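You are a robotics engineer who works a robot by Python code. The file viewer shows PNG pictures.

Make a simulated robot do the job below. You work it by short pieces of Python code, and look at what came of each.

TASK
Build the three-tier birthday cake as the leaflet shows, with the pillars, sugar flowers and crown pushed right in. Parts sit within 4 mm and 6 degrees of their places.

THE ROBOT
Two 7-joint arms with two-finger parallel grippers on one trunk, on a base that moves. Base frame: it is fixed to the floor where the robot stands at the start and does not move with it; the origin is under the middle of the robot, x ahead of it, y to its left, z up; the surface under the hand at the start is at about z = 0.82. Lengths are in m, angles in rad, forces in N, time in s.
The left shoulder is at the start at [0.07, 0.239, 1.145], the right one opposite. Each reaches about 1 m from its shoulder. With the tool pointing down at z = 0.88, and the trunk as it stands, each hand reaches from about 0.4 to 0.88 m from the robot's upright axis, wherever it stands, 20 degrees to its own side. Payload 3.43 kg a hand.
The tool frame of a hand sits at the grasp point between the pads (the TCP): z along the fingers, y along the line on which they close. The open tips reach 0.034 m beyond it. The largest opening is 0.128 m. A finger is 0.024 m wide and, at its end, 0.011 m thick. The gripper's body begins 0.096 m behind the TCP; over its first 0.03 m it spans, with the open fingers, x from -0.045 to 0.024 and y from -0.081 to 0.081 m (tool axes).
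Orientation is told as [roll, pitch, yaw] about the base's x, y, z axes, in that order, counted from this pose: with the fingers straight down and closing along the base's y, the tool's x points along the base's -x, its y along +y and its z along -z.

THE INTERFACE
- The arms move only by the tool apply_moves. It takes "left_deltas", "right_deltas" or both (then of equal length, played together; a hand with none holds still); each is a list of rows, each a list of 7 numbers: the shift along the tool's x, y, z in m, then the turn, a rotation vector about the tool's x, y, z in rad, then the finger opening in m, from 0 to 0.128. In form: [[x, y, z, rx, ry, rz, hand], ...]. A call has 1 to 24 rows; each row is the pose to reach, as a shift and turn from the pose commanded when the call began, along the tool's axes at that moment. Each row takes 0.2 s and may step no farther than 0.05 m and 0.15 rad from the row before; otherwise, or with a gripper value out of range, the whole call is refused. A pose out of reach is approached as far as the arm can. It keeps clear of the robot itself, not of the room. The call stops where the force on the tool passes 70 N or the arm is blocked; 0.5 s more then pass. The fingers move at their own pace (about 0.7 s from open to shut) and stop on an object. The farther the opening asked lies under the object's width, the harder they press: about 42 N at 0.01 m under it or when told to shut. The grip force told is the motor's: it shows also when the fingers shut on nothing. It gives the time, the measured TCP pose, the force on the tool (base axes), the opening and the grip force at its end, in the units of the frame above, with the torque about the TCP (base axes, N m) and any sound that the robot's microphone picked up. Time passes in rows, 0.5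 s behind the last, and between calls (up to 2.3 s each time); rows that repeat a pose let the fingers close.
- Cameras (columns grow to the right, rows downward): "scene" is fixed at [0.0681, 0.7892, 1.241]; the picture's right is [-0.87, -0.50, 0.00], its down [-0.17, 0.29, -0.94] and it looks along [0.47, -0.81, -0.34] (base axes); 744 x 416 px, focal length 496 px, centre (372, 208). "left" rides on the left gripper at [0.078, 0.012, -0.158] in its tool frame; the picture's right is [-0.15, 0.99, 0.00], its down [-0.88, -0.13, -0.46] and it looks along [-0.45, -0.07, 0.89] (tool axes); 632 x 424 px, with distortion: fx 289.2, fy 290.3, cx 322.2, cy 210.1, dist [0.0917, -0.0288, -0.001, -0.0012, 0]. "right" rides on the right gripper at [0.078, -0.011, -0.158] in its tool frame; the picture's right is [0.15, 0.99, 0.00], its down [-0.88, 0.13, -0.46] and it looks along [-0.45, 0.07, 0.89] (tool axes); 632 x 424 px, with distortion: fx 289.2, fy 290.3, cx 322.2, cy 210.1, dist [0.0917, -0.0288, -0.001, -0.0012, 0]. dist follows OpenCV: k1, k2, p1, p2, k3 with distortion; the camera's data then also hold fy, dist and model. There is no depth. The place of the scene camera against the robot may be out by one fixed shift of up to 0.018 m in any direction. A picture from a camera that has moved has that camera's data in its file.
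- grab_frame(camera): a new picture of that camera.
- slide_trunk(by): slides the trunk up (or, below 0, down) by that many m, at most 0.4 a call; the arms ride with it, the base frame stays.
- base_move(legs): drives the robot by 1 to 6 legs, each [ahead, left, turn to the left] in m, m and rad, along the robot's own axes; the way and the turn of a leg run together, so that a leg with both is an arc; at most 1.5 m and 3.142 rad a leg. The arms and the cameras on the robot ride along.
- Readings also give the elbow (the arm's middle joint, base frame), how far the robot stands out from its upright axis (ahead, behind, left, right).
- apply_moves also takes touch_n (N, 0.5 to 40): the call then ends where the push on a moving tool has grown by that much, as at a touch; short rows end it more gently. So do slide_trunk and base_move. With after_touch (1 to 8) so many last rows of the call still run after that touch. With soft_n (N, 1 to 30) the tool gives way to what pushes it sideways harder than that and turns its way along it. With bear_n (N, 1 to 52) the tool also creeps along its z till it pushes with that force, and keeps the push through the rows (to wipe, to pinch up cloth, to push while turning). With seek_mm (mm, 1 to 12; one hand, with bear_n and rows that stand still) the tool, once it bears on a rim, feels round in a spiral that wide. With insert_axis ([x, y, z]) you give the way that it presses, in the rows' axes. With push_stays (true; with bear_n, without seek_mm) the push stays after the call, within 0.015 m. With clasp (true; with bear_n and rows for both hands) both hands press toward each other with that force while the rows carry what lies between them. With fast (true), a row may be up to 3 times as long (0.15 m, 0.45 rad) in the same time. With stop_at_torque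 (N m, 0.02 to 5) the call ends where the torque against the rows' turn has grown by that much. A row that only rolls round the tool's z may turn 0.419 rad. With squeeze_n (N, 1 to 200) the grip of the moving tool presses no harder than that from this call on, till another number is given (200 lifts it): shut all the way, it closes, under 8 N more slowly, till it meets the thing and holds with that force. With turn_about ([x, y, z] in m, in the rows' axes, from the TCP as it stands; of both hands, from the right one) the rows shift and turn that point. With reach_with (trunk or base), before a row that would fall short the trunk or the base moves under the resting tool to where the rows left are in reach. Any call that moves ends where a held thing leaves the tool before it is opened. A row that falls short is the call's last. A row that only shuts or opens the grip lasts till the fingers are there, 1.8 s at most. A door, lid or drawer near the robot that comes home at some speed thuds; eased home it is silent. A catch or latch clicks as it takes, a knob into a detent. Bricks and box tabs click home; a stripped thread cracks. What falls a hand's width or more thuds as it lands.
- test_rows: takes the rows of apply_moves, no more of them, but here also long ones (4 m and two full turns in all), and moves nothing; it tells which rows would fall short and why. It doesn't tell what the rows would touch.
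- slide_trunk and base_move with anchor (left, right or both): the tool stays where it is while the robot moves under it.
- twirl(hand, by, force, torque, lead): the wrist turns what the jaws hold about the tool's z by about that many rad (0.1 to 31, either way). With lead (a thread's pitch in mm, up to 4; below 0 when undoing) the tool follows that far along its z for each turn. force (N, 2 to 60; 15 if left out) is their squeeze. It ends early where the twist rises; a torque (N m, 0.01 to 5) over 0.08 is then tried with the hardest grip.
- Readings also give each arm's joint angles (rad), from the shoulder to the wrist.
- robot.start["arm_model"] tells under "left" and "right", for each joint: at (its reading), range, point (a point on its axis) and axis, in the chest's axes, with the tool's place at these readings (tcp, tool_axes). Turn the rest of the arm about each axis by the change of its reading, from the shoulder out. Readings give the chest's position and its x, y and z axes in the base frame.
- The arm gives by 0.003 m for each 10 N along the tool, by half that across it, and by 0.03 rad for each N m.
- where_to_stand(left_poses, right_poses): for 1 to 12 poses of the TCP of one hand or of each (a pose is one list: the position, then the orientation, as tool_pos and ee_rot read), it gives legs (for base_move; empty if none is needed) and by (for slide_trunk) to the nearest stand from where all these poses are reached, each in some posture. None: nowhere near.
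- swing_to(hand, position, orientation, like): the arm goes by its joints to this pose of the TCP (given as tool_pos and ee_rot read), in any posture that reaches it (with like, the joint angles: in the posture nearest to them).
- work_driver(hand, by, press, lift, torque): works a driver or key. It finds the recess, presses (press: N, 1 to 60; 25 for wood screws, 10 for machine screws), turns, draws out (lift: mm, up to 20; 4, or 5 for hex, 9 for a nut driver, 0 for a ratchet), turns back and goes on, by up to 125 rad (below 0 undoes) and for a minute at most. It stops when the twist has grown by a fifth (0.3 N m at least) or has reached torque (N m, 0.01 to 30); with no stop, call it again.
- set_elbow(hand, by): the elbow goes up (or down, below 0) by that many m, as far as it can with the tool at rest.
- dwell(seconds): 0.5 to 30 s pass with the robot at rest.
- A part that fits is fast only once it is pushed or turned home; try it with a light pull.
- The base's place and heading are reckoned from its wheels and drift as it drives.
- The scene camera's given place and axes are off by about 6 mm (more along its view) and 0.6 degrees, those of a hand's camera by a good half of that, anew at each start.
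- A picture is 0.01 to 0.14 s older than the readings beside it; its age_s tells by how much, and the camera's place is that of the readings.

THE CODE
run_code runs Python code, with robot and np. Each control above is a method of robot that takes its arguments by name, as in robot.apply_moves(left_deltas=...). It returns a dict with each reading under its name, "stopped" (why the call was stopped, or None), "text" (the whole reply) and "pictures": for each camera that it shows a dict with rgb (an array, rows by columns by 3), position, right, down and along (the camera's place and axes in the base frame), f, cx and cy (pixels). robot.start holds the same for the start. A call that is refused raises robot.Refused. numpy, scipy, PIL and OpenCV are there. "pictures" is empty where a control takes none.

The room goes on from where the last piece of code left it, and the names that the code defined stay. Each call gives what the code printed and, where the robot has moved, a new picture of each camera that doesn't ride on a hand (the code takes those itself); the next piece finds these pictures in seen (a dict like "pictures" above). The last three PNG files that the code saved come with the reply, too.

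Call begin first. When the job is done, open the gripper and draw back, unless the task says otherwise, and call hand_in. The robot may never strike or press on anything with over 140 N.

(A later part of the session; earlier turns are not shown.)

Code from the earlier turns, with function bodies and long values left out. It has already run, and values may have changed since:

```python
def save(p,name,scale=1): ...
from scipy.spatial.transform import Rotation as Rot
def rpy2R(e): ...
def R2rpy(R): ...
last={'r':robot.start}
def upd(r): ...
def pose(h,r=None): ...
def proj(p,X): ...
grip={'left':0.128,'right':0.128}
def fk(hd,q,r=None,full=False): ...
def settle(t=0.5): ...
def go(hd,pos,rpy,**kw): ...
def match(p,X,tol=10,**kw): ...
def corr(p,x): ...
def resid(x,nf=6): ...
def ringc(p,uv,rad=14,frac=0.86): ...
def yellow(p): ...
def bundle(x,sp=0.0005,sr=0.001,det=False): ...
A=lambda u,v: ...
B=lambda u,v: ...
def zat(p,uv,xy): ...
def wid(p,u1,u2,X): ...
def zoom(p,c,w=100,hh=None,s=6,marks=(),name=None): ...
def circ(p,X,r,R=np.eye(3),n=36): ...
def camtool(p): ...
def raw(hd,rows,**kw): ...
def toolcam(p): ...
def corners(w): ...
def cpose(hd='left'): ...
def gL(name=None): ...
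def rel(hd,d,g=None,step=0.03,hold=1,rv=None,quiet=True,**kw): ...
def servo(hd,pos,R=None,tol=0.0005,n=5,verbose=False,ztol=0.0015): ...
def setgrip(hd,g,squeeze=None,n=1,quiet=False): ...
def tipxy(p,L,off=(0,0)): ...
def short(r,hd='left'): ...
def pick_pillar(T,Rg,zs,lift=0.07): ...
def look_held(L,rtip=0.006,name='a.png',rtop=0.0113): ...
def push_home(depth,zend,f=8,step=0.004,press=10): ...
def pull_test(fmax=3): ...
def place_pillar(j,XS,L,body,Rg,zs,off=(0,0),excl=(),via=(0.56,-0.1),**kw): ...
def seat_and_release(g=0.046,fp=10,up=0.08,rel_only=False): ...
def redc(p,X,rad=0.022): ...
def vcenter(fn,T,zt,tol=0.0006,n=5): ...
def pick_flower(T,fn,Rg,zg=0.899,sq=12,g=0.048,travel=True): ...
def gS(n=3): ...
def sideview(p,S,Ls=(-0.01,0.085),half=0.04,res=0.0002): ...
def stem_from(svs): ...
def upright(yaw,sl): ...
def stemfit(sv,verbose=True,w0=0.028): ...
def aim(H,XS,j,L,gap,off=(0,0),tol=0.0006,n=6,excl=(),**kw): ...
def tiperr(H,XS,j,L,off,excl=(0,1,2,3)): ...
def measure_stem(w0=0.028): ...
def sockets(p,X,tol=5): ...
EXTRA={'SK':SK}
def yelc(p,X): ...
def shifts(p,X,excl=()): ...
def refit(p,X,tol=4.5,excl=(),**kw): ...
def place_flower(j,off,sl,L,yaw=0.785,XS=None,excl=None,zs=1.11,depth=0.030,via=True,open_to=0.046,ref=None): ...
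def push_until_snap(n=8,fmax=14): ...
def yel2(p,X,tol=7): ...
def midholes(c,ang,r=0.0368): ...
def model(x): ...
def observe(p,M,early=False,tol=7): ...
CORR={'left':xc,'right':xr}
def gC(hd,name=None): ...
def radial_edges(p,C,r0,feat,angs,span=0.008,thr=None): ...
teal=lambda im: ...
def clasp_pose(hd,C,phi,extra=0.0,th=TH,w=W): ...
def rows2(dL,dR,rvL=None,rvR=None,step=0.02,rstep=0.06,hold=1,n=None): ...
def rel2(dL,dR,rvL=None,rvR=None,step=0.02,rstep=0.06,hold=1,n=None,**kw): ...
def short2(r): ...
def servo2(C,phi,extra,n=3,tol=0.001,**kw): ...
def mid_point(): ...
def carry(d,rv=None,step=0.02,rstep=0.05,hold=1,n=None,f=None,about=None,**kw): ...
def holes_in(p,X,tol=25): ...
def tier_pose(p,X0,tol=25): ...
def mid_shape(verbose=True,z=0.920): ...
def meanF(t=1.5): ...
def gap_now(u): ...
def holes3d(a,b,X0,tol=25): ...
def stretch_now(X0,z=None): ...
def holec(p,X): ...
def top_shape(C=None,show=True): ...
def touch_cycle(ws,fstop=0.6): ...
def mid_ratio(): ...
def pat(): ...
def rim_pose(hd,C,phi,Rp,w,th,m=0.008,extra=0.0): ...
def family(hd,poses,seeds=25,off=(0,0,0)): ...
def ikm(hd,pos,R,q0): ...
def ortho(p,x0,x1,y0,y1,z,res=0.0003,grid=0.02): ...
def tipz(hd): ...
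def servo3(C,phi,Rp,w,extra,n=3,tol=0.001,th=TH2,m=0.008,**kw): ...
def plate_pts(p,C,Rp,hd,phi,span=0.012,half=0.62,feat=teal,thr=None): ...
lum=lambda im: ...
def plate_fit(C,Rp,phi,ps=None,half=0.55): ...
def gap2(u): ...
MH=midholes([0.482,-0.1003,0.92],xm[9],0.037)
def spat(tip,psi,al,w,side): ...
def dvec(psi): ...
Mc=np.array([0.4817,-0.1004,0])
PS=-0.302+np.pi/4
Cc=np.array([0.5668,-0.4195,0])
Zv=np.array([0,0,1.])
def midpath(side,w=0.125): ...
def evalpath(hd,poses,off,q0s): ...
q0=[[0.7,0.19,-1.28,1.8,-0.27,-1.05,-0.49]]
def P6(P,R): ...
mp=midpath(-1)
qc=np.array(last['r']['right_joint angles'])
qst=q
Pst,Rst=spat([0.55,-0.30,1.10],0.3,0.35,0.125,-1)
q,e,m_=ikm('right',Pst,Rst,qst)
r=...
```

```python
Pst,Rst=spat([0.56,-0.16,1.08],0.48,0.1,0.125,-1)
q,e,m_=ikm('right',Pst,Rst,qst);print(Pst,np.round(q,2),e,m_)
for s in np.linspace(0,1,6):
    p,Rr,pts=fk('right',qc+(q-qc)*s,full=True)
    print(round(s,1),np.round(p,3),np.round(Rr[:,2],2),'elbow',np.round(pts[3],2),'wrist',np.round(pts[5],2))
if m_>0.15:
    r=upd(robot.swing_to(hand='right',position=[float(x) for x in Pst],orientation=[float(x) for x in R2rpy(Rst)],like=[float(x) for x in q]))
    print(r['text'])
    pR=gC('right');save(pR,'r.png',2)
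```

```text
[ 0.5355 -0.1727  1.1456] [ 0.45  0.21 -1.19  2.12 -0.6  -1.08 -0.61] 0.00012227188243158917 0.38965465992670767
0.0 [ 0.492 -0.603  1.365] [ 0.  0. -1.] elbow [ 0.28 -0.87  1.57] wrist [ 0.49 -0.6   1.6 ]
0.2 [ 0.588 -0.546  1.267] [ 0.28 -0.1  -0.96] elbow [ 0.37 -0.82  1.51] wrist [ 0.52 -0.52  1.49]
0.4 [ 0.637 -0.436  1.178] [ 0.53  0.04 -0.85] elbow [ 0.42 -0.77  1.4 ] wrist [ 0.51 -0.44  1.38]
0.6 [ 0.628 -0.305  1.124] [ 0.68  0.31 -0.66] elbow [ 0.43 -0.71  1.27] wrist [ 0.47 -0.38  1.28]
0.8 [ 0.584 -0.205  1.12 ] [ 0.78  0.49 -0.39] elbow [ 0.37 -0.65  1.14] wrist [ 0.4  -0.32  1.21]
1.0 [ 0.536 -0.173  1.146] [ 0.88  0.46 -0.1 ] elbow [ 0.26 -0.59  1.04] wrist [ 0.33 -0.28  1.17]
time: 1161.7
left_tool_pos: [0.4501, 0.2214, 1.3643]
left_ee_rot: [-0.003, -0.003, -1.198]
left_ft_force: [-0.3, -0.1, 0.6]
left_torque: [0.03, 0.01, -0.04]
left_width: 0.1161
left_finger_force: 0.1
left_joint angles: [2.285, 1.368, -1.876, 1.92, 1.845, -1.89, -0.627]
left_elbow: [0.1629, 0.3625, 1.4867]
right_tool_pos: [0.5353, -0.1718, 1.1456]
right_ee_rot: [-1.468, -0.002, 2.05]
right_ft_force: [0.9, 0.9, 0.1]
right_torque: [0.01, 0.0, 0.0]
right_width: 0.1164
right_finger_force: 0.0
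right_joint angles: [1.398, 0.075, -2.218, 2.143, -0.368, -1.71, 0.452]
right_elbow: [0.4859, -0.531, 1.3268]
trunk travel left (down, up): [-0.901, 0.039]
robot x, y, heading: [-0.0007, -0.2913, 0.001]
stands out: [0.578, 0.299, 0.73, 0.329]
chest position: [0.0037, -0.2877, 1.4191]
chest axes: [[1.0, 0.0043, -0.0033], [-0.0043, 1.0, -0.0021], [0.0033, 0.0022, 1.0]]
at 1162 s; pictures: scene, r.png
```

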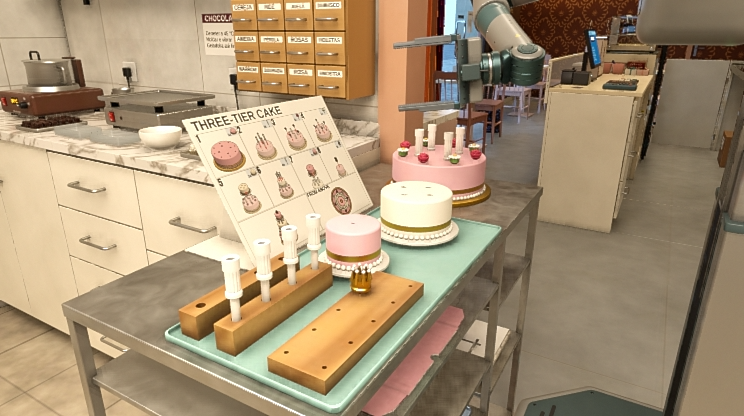

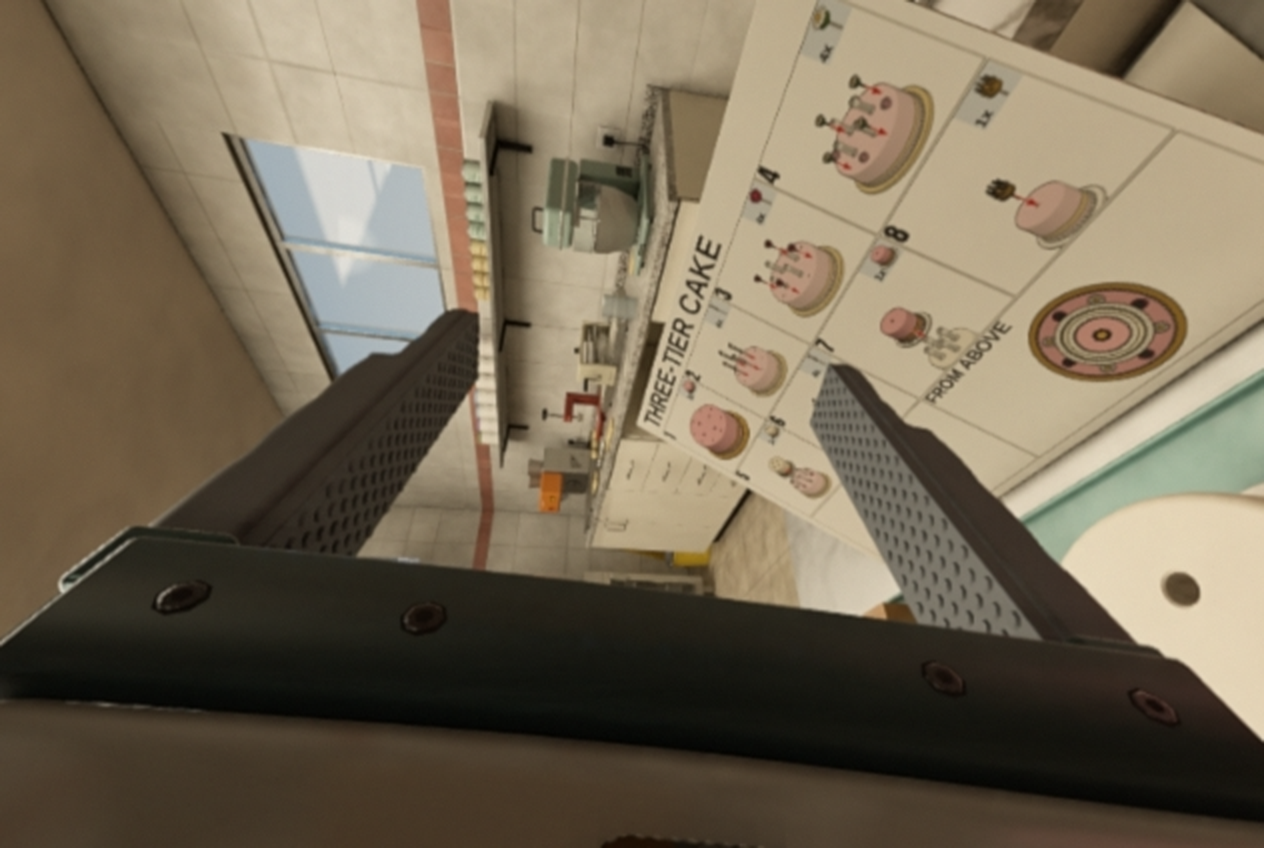

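```python
W=0.125
def tpath(hd,poses):
    p0,R0=pose(hd);rows=[]
    for P,R in poses:
        rows.append([float(x) for x in np.r_[R0.T@(P-p0),Rot.from_matrix(R0.T@R).as_rotvec(),grip[hd]]])
    return robot.test_rows(**{hd+'_deltas':rows})['text']
def tipof(hd='right',side=-1,cam=True):
    p,R=cpose(hd) if cam else pose(hd)
    w=last['r'][hd+'_width'];n=side*R[:,1]
    tip=p+0.034*R[:,2]-n*w/2
    z=R[:,2];psi=np.arctan2(z[1],z[0]);al=-np.arcsin(z[2]);lat=np.cross([0,0,1],dvec(psi))
    roll=np.arcsin(-n@lat)
    return tip,psi,al,roll
setgrip('right',W,squeeze=200,n=2,quiet=True)
print(last['r']['right_width'])
pre=[spat(Mc-0.11*dvec(PS)+Zv*1.0,PS,0.35,W,-1)]
print(tpath('right',pre+midpath(-1)))
for tip,psi,al in [(Mc+0.022*dvec(PS)+Zv*1.03,PS,0),((Mc+Cc)/2+0.022*dvec(PS/2)+Zv*1.03,PS/2,0),(Cc+0.022*dvec(0)+Zv*1.03,0,0)]:
    P,R=spat(tip,psi,al,W,-1)
    r=go('right',P,R,quiet=True,step=0.015,rstep=0.04,hold=2)
    print(r['stopped'],np.round(tip,4),[np.round(x,4) for x in tipof()],r['right_joint angles'],r['right_elbow'],r['chest position'])
pR=gC('right');save(pR,'r.png',2)
```

```text
0.1253
every row is in reach
None [ 0.5012 -0.0902  1.03  ] [array([ 0.502 , -0.0905,  1.0318]), np.float64(0.4845), np.float64(-0.0047), np.float64(-0.0024)] [1.004, 0.009, -2.077, 1.951, -0.712, -1.681, 0.183] [0.4241, -0.5032, 1.1772] [0.0024, -0.2856, 1.4218]
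None [ 0.5456 -0.2547  1.03  ] [array([ 0.5444, -0.2544,  1.0273]), np.float64(0.2413), np.float64(-0.0002), np.float64(-0.0029)] [0.901, 0.321, -1.958, 2.105, -0.841, -1.728, 0.11] [0.3907, -0.6356, 1.153] [0.0038, -0.2862, 1.4207]
None [ 0.5888 -0.4195  1.03  ] [array([ 0.5888, -0.4225,  1.0303]), np.float64(0.0009), np.float64(0.0008), np.float64(0.0043)] [0.862, 0.618, -1.845, 2.169, -0.852, -1.719, 0.176] [0.3445, -0.7495, 1.1773] [0.0039, -0.2886, 1.4213]
at 1170 s; pictures: scene, r.png
```

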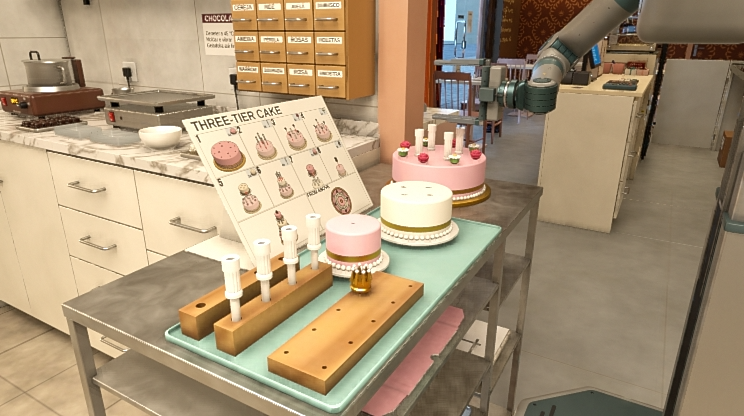

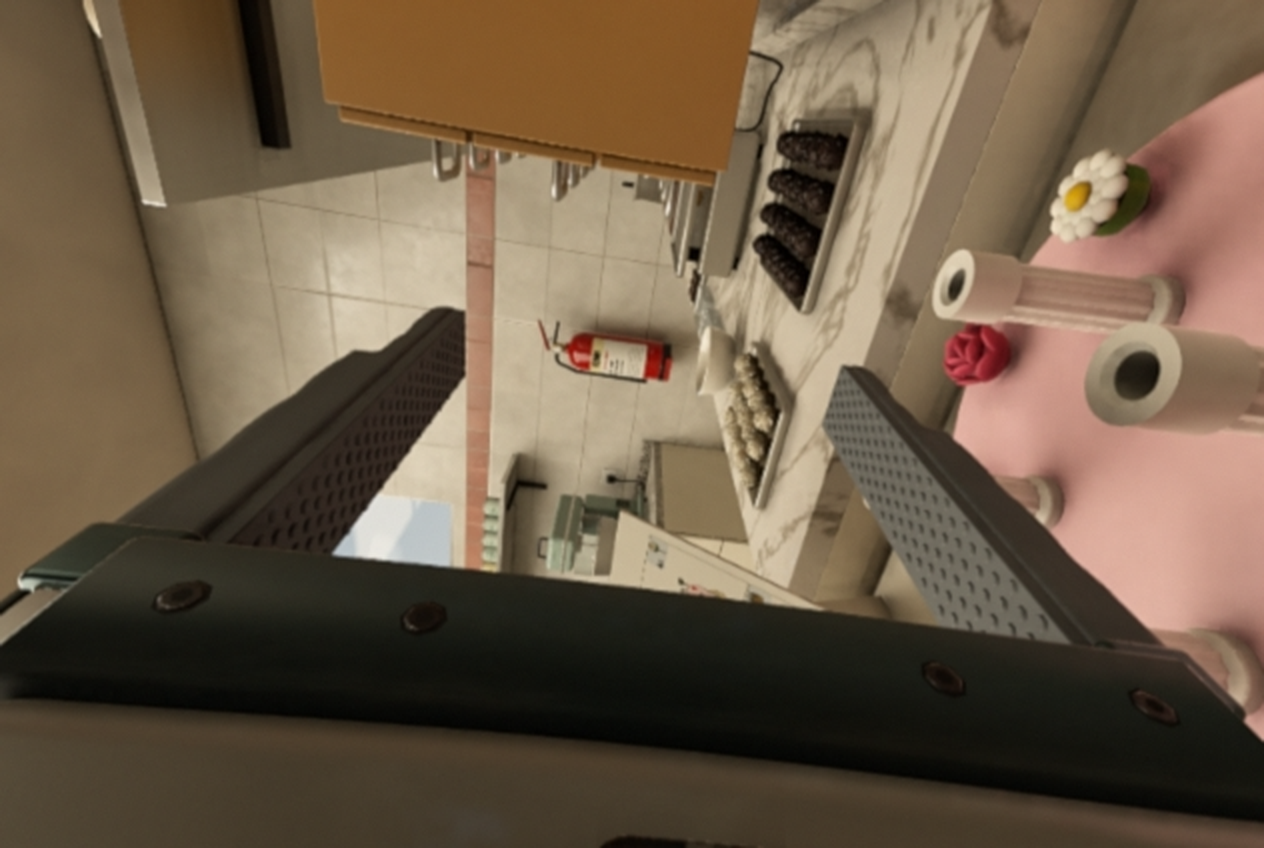

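```python
def pill(c,ang,r,z): return np.array([[c[0]+r*np.cos(ang+np.pi/4+k*np.pi/2),c[1]+r*np.sin(ang+np.pi/4+k*np.pi/2),z] for k in range(4)])
def cir(c,r,n=40,R=np.eye(3)):
    t=np.linspace(0,2*np.pi,n,endpoint=False);return np.array(c)+np.c_[r*np.cos(t),r*np.sin(t),0*t]@R.T
def padpts(p,w,side=-1):
    tp,R=p['tp'],p['tR'];out=[]
    for sg in (1,-1):
        for x in (-0.012,0.012):
            for z in np.linspace(-0.08,0.034,20): out.append(tp+R@np.array([x,sg*w/2,z]))
    return np.array(out)
PL=pill(Cc,0,0.058,0.990)
pts=np.vstack([cir(x,0.0105) for x in PL]+[cir(x,0.00585) for x in PL]+[padpts(pR,0.1253)])
zoom(pR,(500,210),264,264,4,marks=[proj(pR,pts)],name='a.png')
zoom(pR,(200,210),200,200,4,marks=[proj(pR,pts)],name='b.png')
print(EXTRA, CORR['right'], CORR['left'])
```

```text
{'SK': array([[ 0.6074, -0.3783,  0.992 ],
       [ 0.5254, -0.3785,  0.992 ],
       [ 0.5256, -0.4605,  0.992 ],
       [ 0.6076, -0.4603,  0.992 ]]), 'roses': (4, 6, 8, 10)} [-0.0018 -0.0007  0.0075  0.0029 -0.002  -0.0005] [-0.0026 -0.0009  0.0006  0.0002 -0.0026  0.0016]
at 1170 s; pictures: a.png, b.png
```

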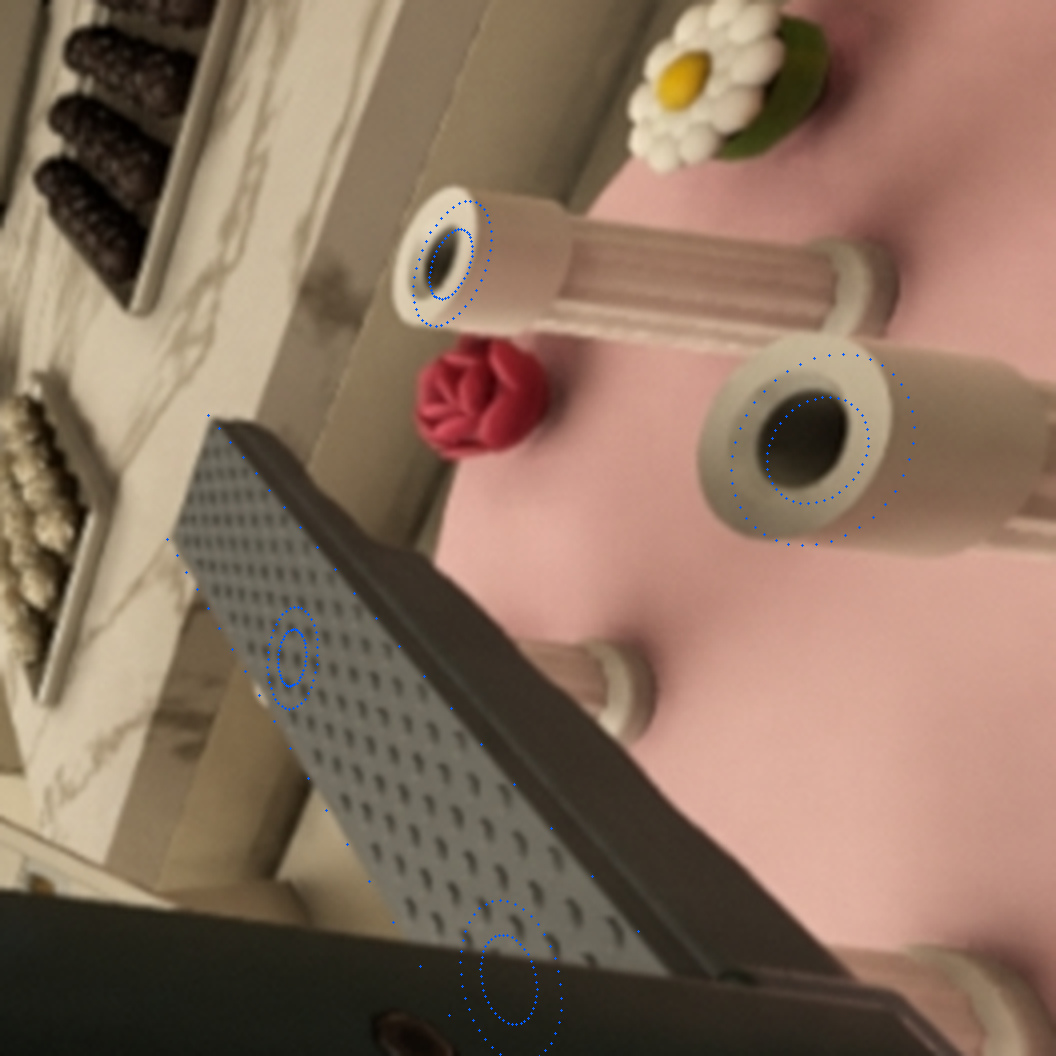

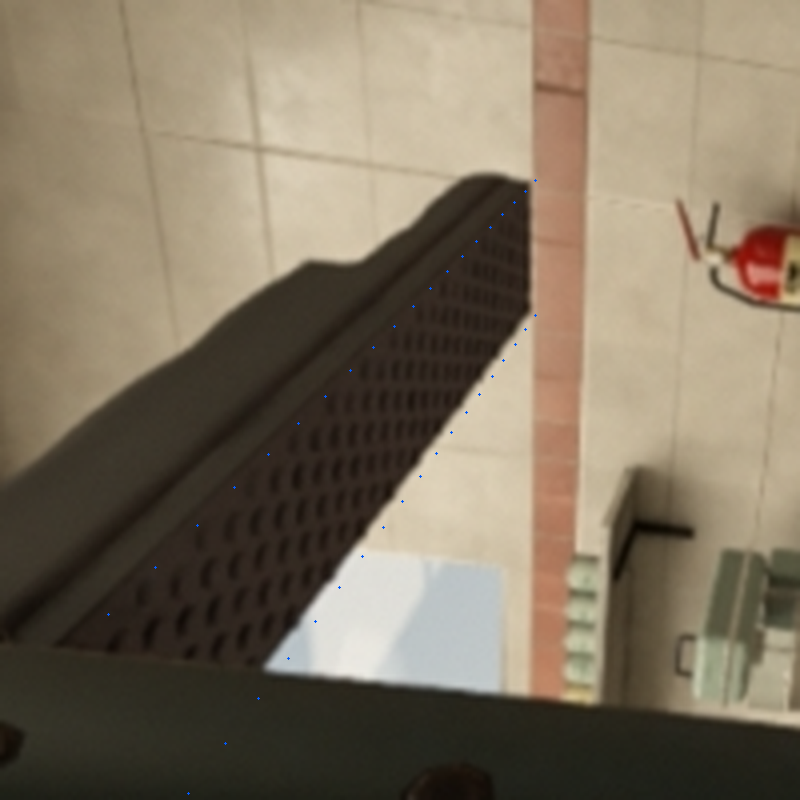

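```python
def lift_to(tip,psi,al,hd='right',side=-1,step=0.015,rstep=0.04,hold=2,**kw):
    P,R=spat(tip,psi,al,W,side)
    r=go(hd,P,R,quiet=True,step=step,rstep=rstep,hold=hold,**kw)
    return r
def rep(hd='right',side=-1):
    r=last['r'];t,psi,al,ro=tipof(hd,side)
    print('tip',np.round(t,4),'psi %.3f al %.3f roll %.3f'%(psi,al,ro),'F',r[hd+'_ft_force'],'T',r[hd+'_torque'],r['stopped'])
lift_to(Mc-0.06*dvec(PS)+Zv*1.04,PS,0.1,step=0.03,rstep=0.08);rep()
lift_to(Mc-0.115*dvec(PS)+Zv*0.97,PS,0.35,step=0.02,rstep=0.06);rep()
lift_to(Mc-0.115*dvec(PS)+Zv*0.87,PS,0.35);rep()
print(last['r']['right_joint angles'],last['r']['right_elbow'])
r=go('left',[0.44,0.06,1.14],[0,0,-1.25],quiet=True)
print(MH)
pR=gC('right');pL=gC('left');save(pR,'r.png',2);save(pL,'l.png',2)
```

```text
tip [ 0.4334 -0.1273  1.0402] psi 0.481 al 0.097 roll 0.002 F [0.5, -0.2, 0.4] T [-0.01, -0.01, -0.02] None
tip [ 0.3774 -0.1538  0.9694] psi 0.483 al 0.350 roll 0.006 F [0.1, 0.0, 0.0] T [0.02, 0.01, 0.0] None
tip [ 0.3799 -0.1564  0.8686] psi 0.478 al 0.348 roll -0.004 F [-0.5, 0.2, 0.1] T [0.01, 0.02, -0.04] None
[0.602, 0.178, -1.981, 1.951, -0.747, -1.529, 0.014] [0.2994, -0.5757, 1.0625]
[[ 0.5173 -0.1115  0.92  ]
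 [ 0.4932 -0.065   0.92  ]
 [ 0.4467 -0.0891  0.92  ]
 [ 0.4708 -0.1356  0.92  ]]
at 1178 s; pictures: scene, r.png, l.png
```

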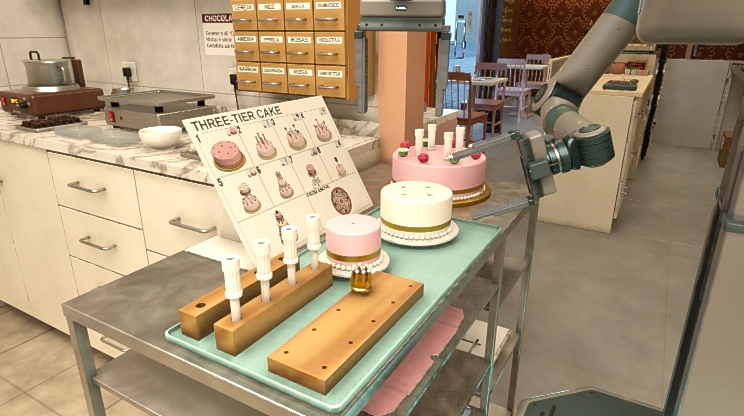

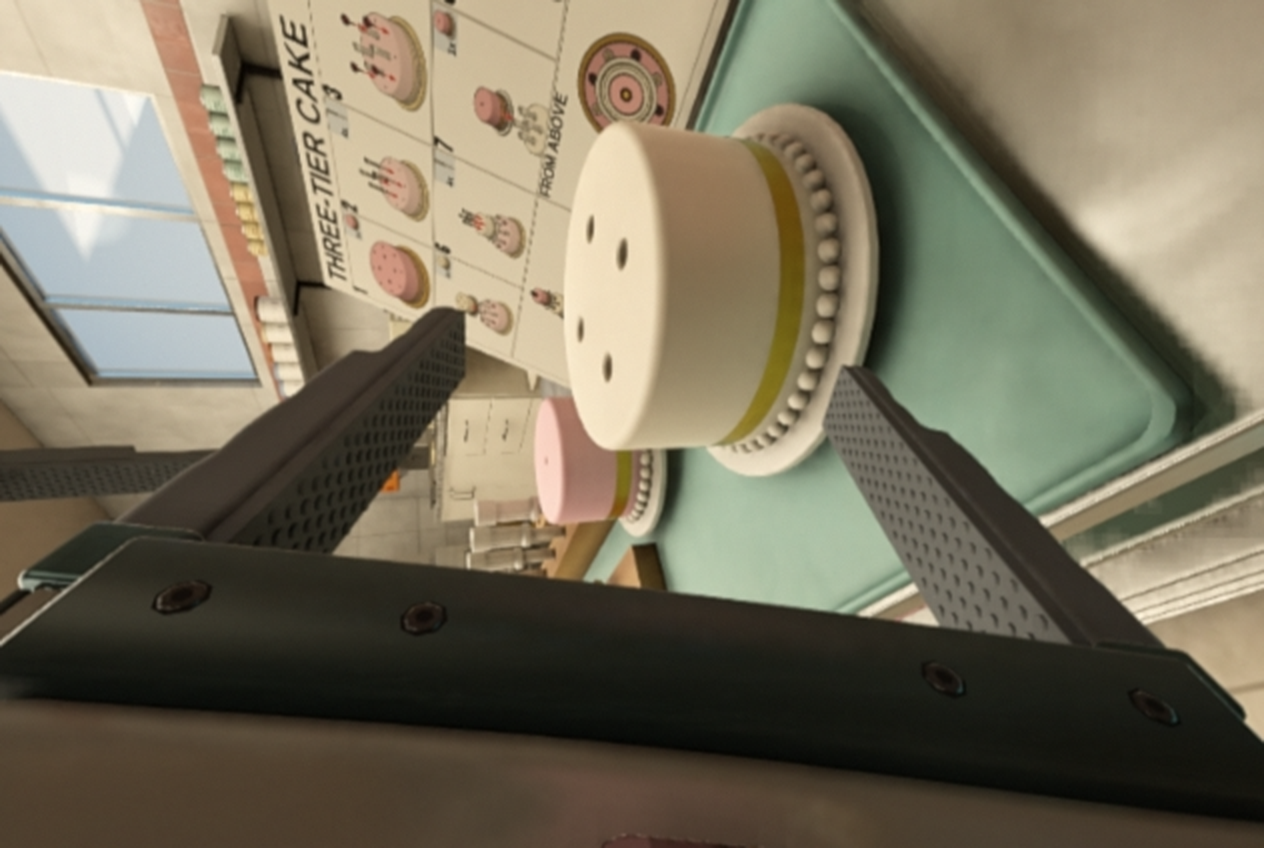

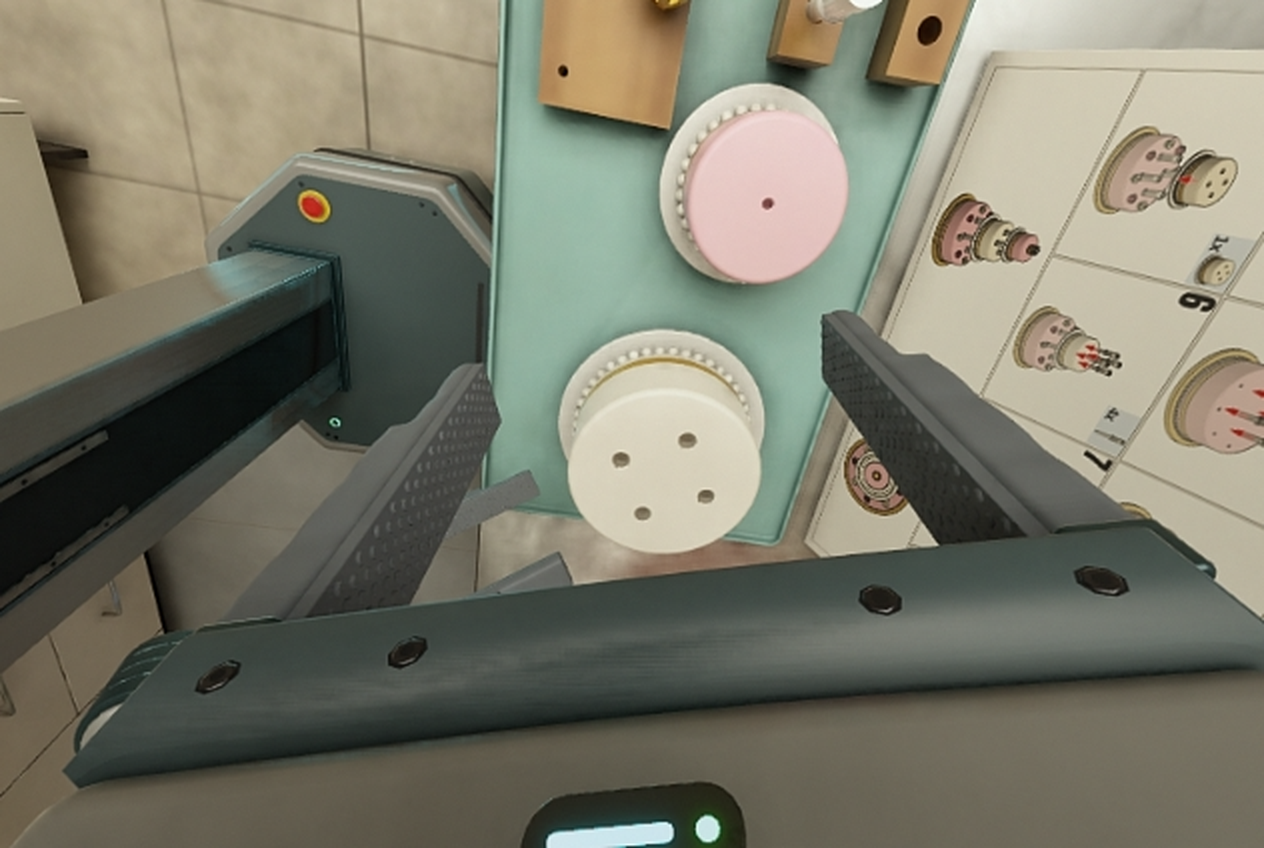

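```python
print(tier_pose(pL,MH))
def midmodel(c,R=np.eye(3),ang=0):
    "c: centre of the plate's underside"
    loc=lambda X:np.array(c)+np.array(X)@R.T
    H=midholes([0,0,0.0845],ang,0.037)
    return np.vstack([loc(cir([0,0,0],0.092,80)),loc(cir([0,0,0.0045],0.092,80)),loc(cir([0,0,0.0835],0.074,80))]+[loc(cir(h,0.007,12)) for h in H])
M0=np.array([0.4817,-0.1004,0.8355])
zoom(pR,(360,150),220,220,5,marks=[proj(pR,midmodel(M0,ang=-0.302))],name='a.png')
zoom(pL,(310,225),180,140,6,marks=[proj(pL,np.vstack([midmodel(M0,ang=-0.302),padpts(pR,0.1253)]))],name='b.png')
lift_to(Mc-0.112*dvec(PS)+Zv*0.845,PS,0.33);rep()
r=rel('right',[0,0,-0.016],step=0.001,hold=0,touch_n=1.5);rep()
r=settle(1.0);rep();print(r['text'].split('\n')[9:14])
```

```text
(array([ 0.4822, -0.0986,  0.9201, -0.3013]), 4, np.float64(0.04474999481704553))
tip [ 0.3806 -0.1531  0.844 ] psi 0.486 al 0.333 roll 0.002 F [0.7, -0.6, -0.6] T [-0.01, -0.04, -0.02] None
tip [ 0.382  -0.151   0.8345] psi 0.485 al 0.335 roll 0.001 F [0.3, -0.4, 0.5] T [-0.03, 0.02, -0.02] stopped in row 12 (right hand): the force on the tool changed by as much as was asked; the commanded pose now lies on the row's line, as far along as the tool got
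tip [ 0.3832 -0.1526  0.8352] psi 0.487 al 0.335 roll 0.002 F [-1.3, -0.1, 0.4] T [-0.01, -0.02, -0.03] None
['left_elbow: [0.2589, 0.331, 1.4601]', 'right_tool_pos: [0.3722, -0.1567, 0.9044]', 'right_ee_rot: [-1.238, -0.002, 2.055]', 'right_ft_force: [-1.3, -0.1, 0.4]', 'right_mean force: [-0.13, -0.11, 0.03]']
at 1183 s; pictures: scene, a.png, b.png
```

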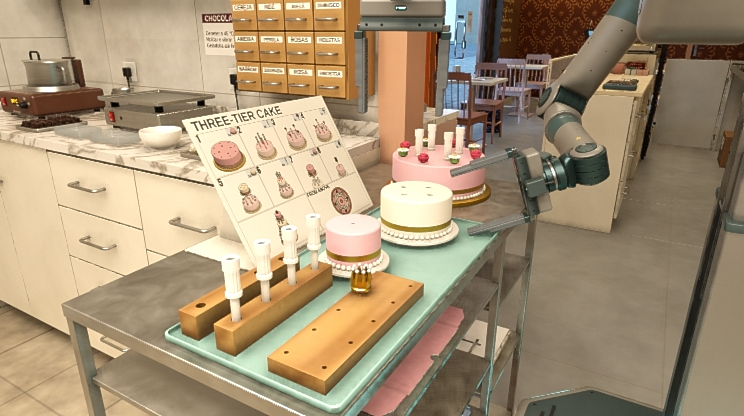

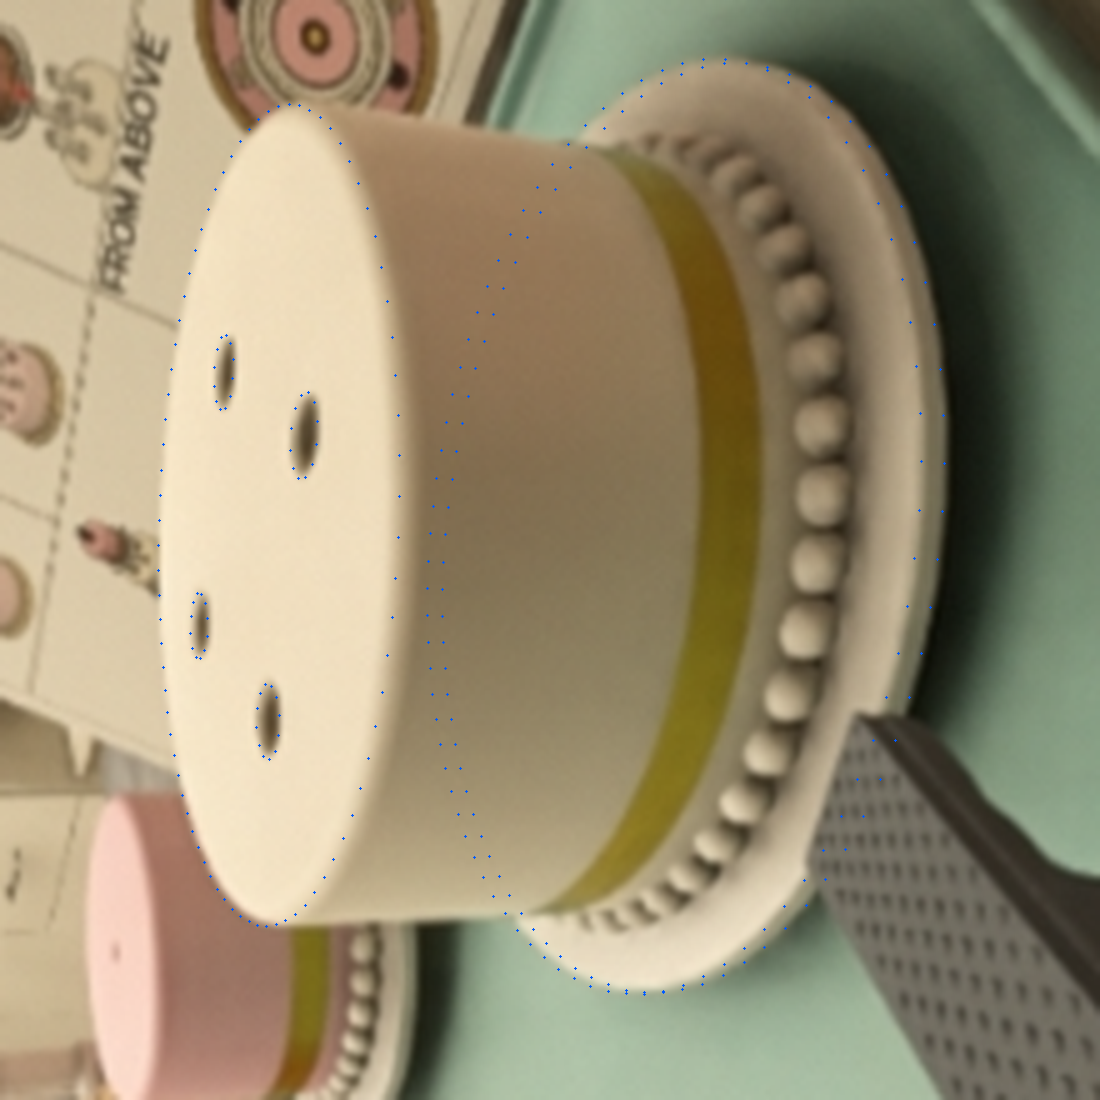

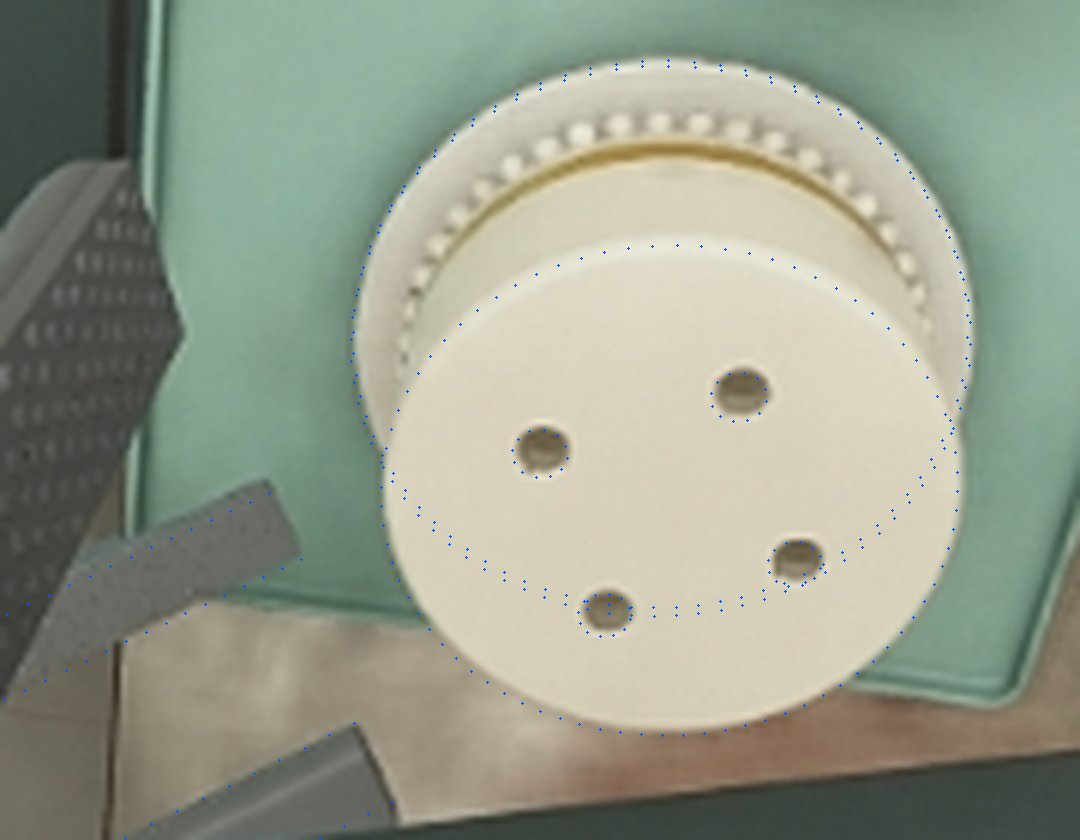

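```python
def mF(hd='right',t=1.0):
    r=settle(t);return np.array(r[hd+'_mean force'])
def tipm(hd='right',side=-1,n=3):
    v=[tipof(hd,side) for i in range(n)]
    return np.mean([x[0] for x in v],0),*np.mean([x[1:] for x in v],0)
for i in range(6):
    r=rel('right',[0,0,-0.0005],hold=1)
    F=mF();t=tipm();print(i,np.round(t[0],4),np.round(t[1:],3),F,np.round(tipof(cam=False)[0],4))
    if F[2]>1.0: break
print([k for k in last['r'] if 'mean' in k])
```

```text
0 [ 0.3831 -0.1527  0.8352] [0.487 0.335 0.002] [0.14 0.03 0.1 ] [ 0.3825 -0.1511  0.834 ]
1 [ 0.3839 -0.1515  0.8348] [0.486 0.331 0.002] [0.96 0.02 2.58] [ 0.3823 -0.1512  0.8338]
['left_mean force', 'right_mean force']
at 1186 s; pictures: scene
```

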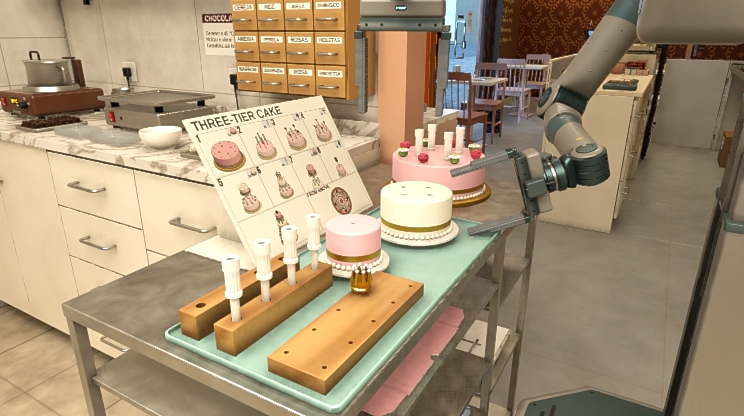

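```python
dP=dvec(PS);lP=np.cross(Zv,dP)
def st(F=None):
    t=tipm();e=t[0]-Mc
    if F is None: F=mF()
    print('s %.1f lat %.1f z %.4f psi %.3f al %.3f roll %.3f | F along %.2f lat %.2f z %.2f'%(e@dP*1000,e@lP*1000,t[0][2],*t[1:],F@dP,F@lP,F[2]),last['r']['right_torque'],last['r']['stopped'])
    return t,F
for d in (0.008,0.006,0.003,0.003,0.003,0.003,0.003):
    r=rel('right',dP*d,step=0.0015,hold=1,touch_n=6)
    t,F=st()
    if r['stopped'] or F@dP<-4 or F[2]>7: break
pR=gC('right');pL=gC('left');print(tier_pose(pL,MH))
zoom(pR,(400,180),160,160,6,name='a.png')
```

```text
s -111.7 lat 0.9 z 0.8349 psi 0.485 al 0.337 roll 0.000 | F along -1.32 lat -0.51 z 5.22 [-0.07, 0.01, -0.01] None
(array([ 0.4822, -0.0983,  0.9203, -0.3007]), 4, np.float64(0.04334824387829164))
at 1189 s; pictures: scene, a.png
```

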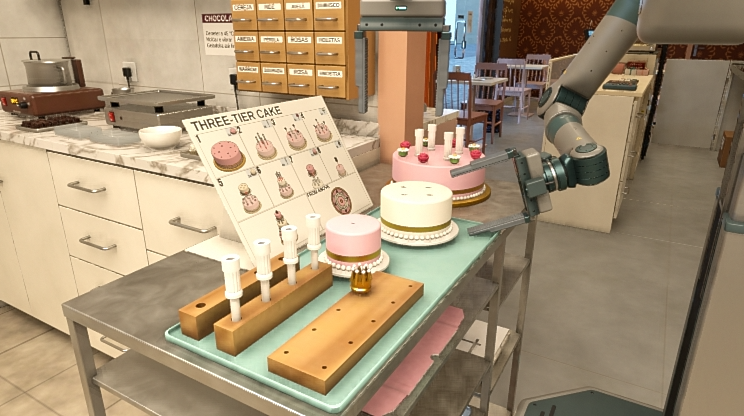

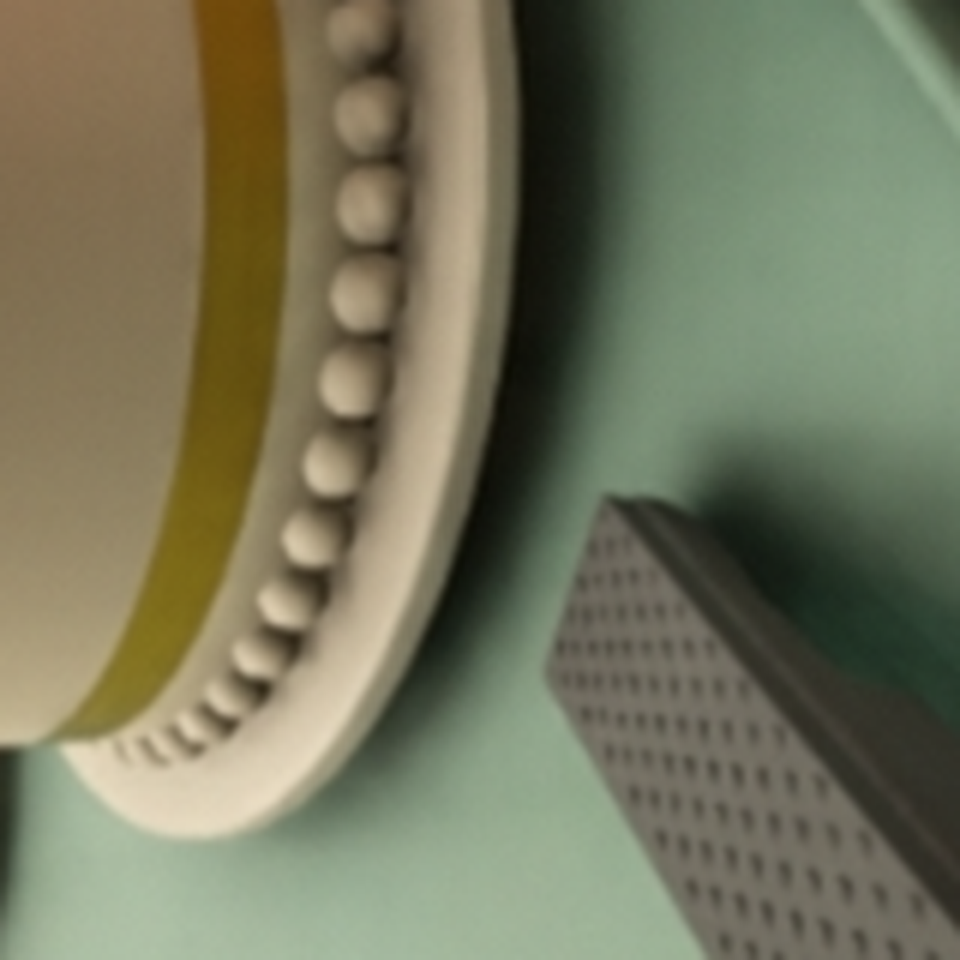

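```python
print(r['stopped'],r['right_ft_force'],r['right_joint angles'])
r=rel('right',[0,0,0.004],hold=1);st();print(r['right_joint angles'])
for i in range(4):
    r=rel('right',dP*0.003,step=0.0015,hold=1);st();print('   ',r['right_joint angles'],r['chest position'])
```

```text
stopped in row 4 (right hand): the force on the tool changed by as much as was asked; the commanded pose now lies on the row's line, as far along as the tool got [-1.0, -0.6, 4.1] [0.576, 0.169, -1.995, 1.834, -0.789, -1.461, 0.094]
s -109.8 lat 0.8 z 0.8380 psi 0.486 al 0.334 roll 0.003 | F along -0.15 lat 0.03 z 0.10 [-0.03, -0.01, -0.02] None
[0.578, 0.173, -1.993, 1.841, -0.789, -1.461, 0.091]
s -108.3 lat -0.4 z 0.8367 psi 0.486 al 0.336 roll 0.002 | F along 0.17 lat -0.25 z 0.08 [0.01, 0.05, -0.04] None
    [0.579, 0.171, -1.99, 1.84, -0.787, -1.457, 0.091] [0.0039, -0.287, 1.4202]
s -106.1 lat 0.0 z 0.8365 psi 0.487 al 0.336 roll 0.002 | F along -0.13 lat 0.38 z 0.09 [-0.03, 0.0, 0.0] None
    [0.581, 0.168, -1.986, 1.834, -0.782, -1.452, 0.091] [0.0039, -0.287, 1.4202]
s -103.7 lat 0.1 z 0.8372 psi 0.485 al 0.335 roll 0.001 | F along -0.04 lat -0.12 z 0.14 [0.0, 0.01, -0.03] None
    [0.583, 0.164, -1.983, 1.829, -0.778, -1.449, 0.091] [0.0039, -0.287, 1.4202]
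s -98.6 lat 1.2 z 0.8376 psi 0.486 al 0.335 roll 0.002 | F along 0.00 lat 0.02 z 0.07 [-0.01, -0.02, -0.01] None
    [0.586, 0.162, -1.979, 1.826, -0.775, -1.443, 0.091] [0.0039, -0.287, 1.4202]
at 1197 s; pictures: scene
```

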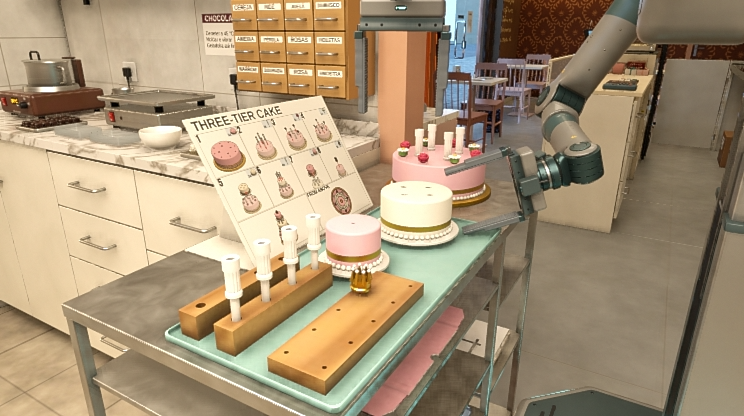

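```python
for i in range(8):
    r=rel('right',[0,0,-0.0007],hold=1)
    F=mF()
    if F[2]>0.8: break
st(F)
for i in range(7):
    r=rel('right',dP*0.003,step=0.0015,hold=1,touch_n=10)
    if r['stopped']: print(r['stopped'])
    t,F=st()
    if r['stopped'] or F@dP<-5 or F[2]>9: break
pR=gC('right');pL=gC('left');print(tier_pose(pL,MH))
zoom(pR,(400,180),160,160,6,name='a.png')
```

```text
s -98.6 lat 0.6 z 0.8349 psi 0.487 al 0.333 roll 0.005 | F along 0.06 lat 0.31 z 0.87 [0.04, 0.01, 0.01] None
s -96.8 lat 0.5 z 0.8347 psi 0.485 al 0.338 roll 0.002 | F along 0.05 lat 0.13 z 0.41 [-0.01, 0.03, -0.04] None
s -93.2 lat 1.2 z 0.8351 psi 0.486 al 0.337 roll 0.002 | F along -0.08 lat 0.01 z 0.03 [-0.01, 0.01, 0.03] None
s -90.5 lat 1.0 z 0.8355 psi 0.484 al 0.335 roll 0.002 | F along 0.01 lat -0.33 z 0.11 [0.01, -0.02, 0.0] None
s -88.4 lat 2.4 z 0.8339 psi 0.486 al 0.335 roll 0.003 | F along -2.23 lat 1.13 z -0.62 [-0.02, 0.19, 0.02] None
s -88.9 lat 1.3 z 0.8340 psi 0.487 al 0.346 roll 0.005 | F along -5.55 lat 1.03 z 0.61 [-0.13, 0.39, -0.03] None
(array([ 0.4824, -0.099 ,  0.9203, -0.3007]), 4, np.float64(0.027471554878049188))
at 1213 s; pictures: scene, a.png
```

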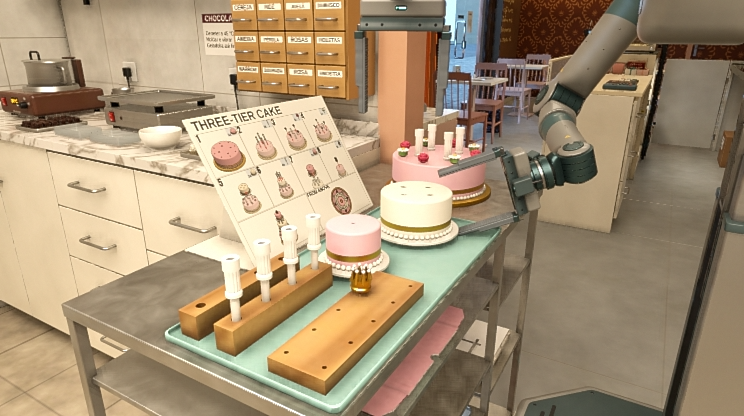

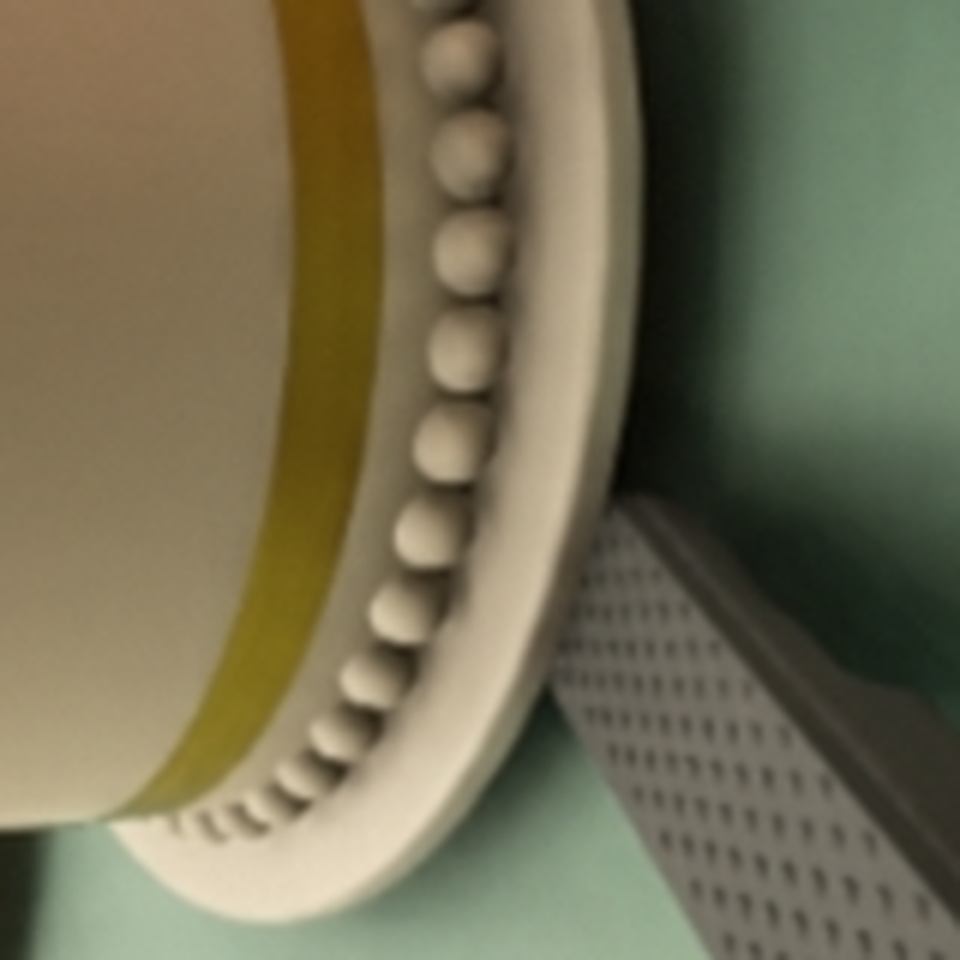

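```python
def lookm(name=None):
    global pR,pL
    pR=gC('right');pL=gC('left');x,n,e=tier_pose(pL,MH);d=x[:3]-np.array([0.4823,-0.0987,0.9202])
    print('   top centre shift: along %.1f lat %.1f z %.1f ang %.3f n%d'%(d@dP*1000,d@lP*1000,d[2]*1000,x[3],n))
    if name: zoom(pR,(400,180),160,160,6,name=name)
for d,dz in ((0.0,0.0015),(0.001,0.001),(0.002,0.0),(0.003,0),(0.003,0)):
    r=rel('right',dP*d+Zv*dz,step=0.0015,hold=1,touch_n=10)
    if r['stopped']: print(r['stopped'])
    t,F=st();lookm('a.png')
    if r['stopped'] or F@dP<-7.5 or F[2]>9: break
```

```text
s -86.9 lat -0.4 z 0.8353 psi 0.484 al 0.343 roll 0.003 | F along -1.83 lat -0.79 z -2.55 [-0.12, 0.09, -0.01] None
   top centre shift: along 1.0 lat 0.5 z 1.5 ang -0.298 n4
s -85.3 lat 1.1 z 0.8361 psi 0.485 al 0.340 roll -0.000 | F along -2.31 lat -0.25 z -2.62 [-0.07, 0.1, 0.01] None
   top centre shift: along 2.3 lat -0.1 z 1.0 ang -0.296 n4
s -81.9 lat 1.6 z 0.8368 psi 0.487 al 0.339 roll 0.002 | F along -2.23 lat -0.32 z -2.68 [-0.09, 0.13, 0.0] None
   top centre shift: along 3.0 lat -0.2 z 1.2 ang -0.296 n4
s -79.4 lat 1.1 z 0.8363 psi 0.485 al 0.340 roll 0.001 | F along -2.13 lat 0.53 z -2.13 [-0.05, 0.11, 0.0] None
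   top centre shift: along 3.9 lat -0.3 z 1.4 ang -0.294 n4
s -77.7 lat 0.8 z 0.8363 psi 0.486 al 0.341 roll 0.003 | F along -1.99 lat -0.19 z -2.18 [-0.09, 0.07, 0.0] None
   top centre shift: along 4.5 lat -0.5 z 1.2 ang -0.291 n4
at 1222 s; pictures: scene, a.png
```

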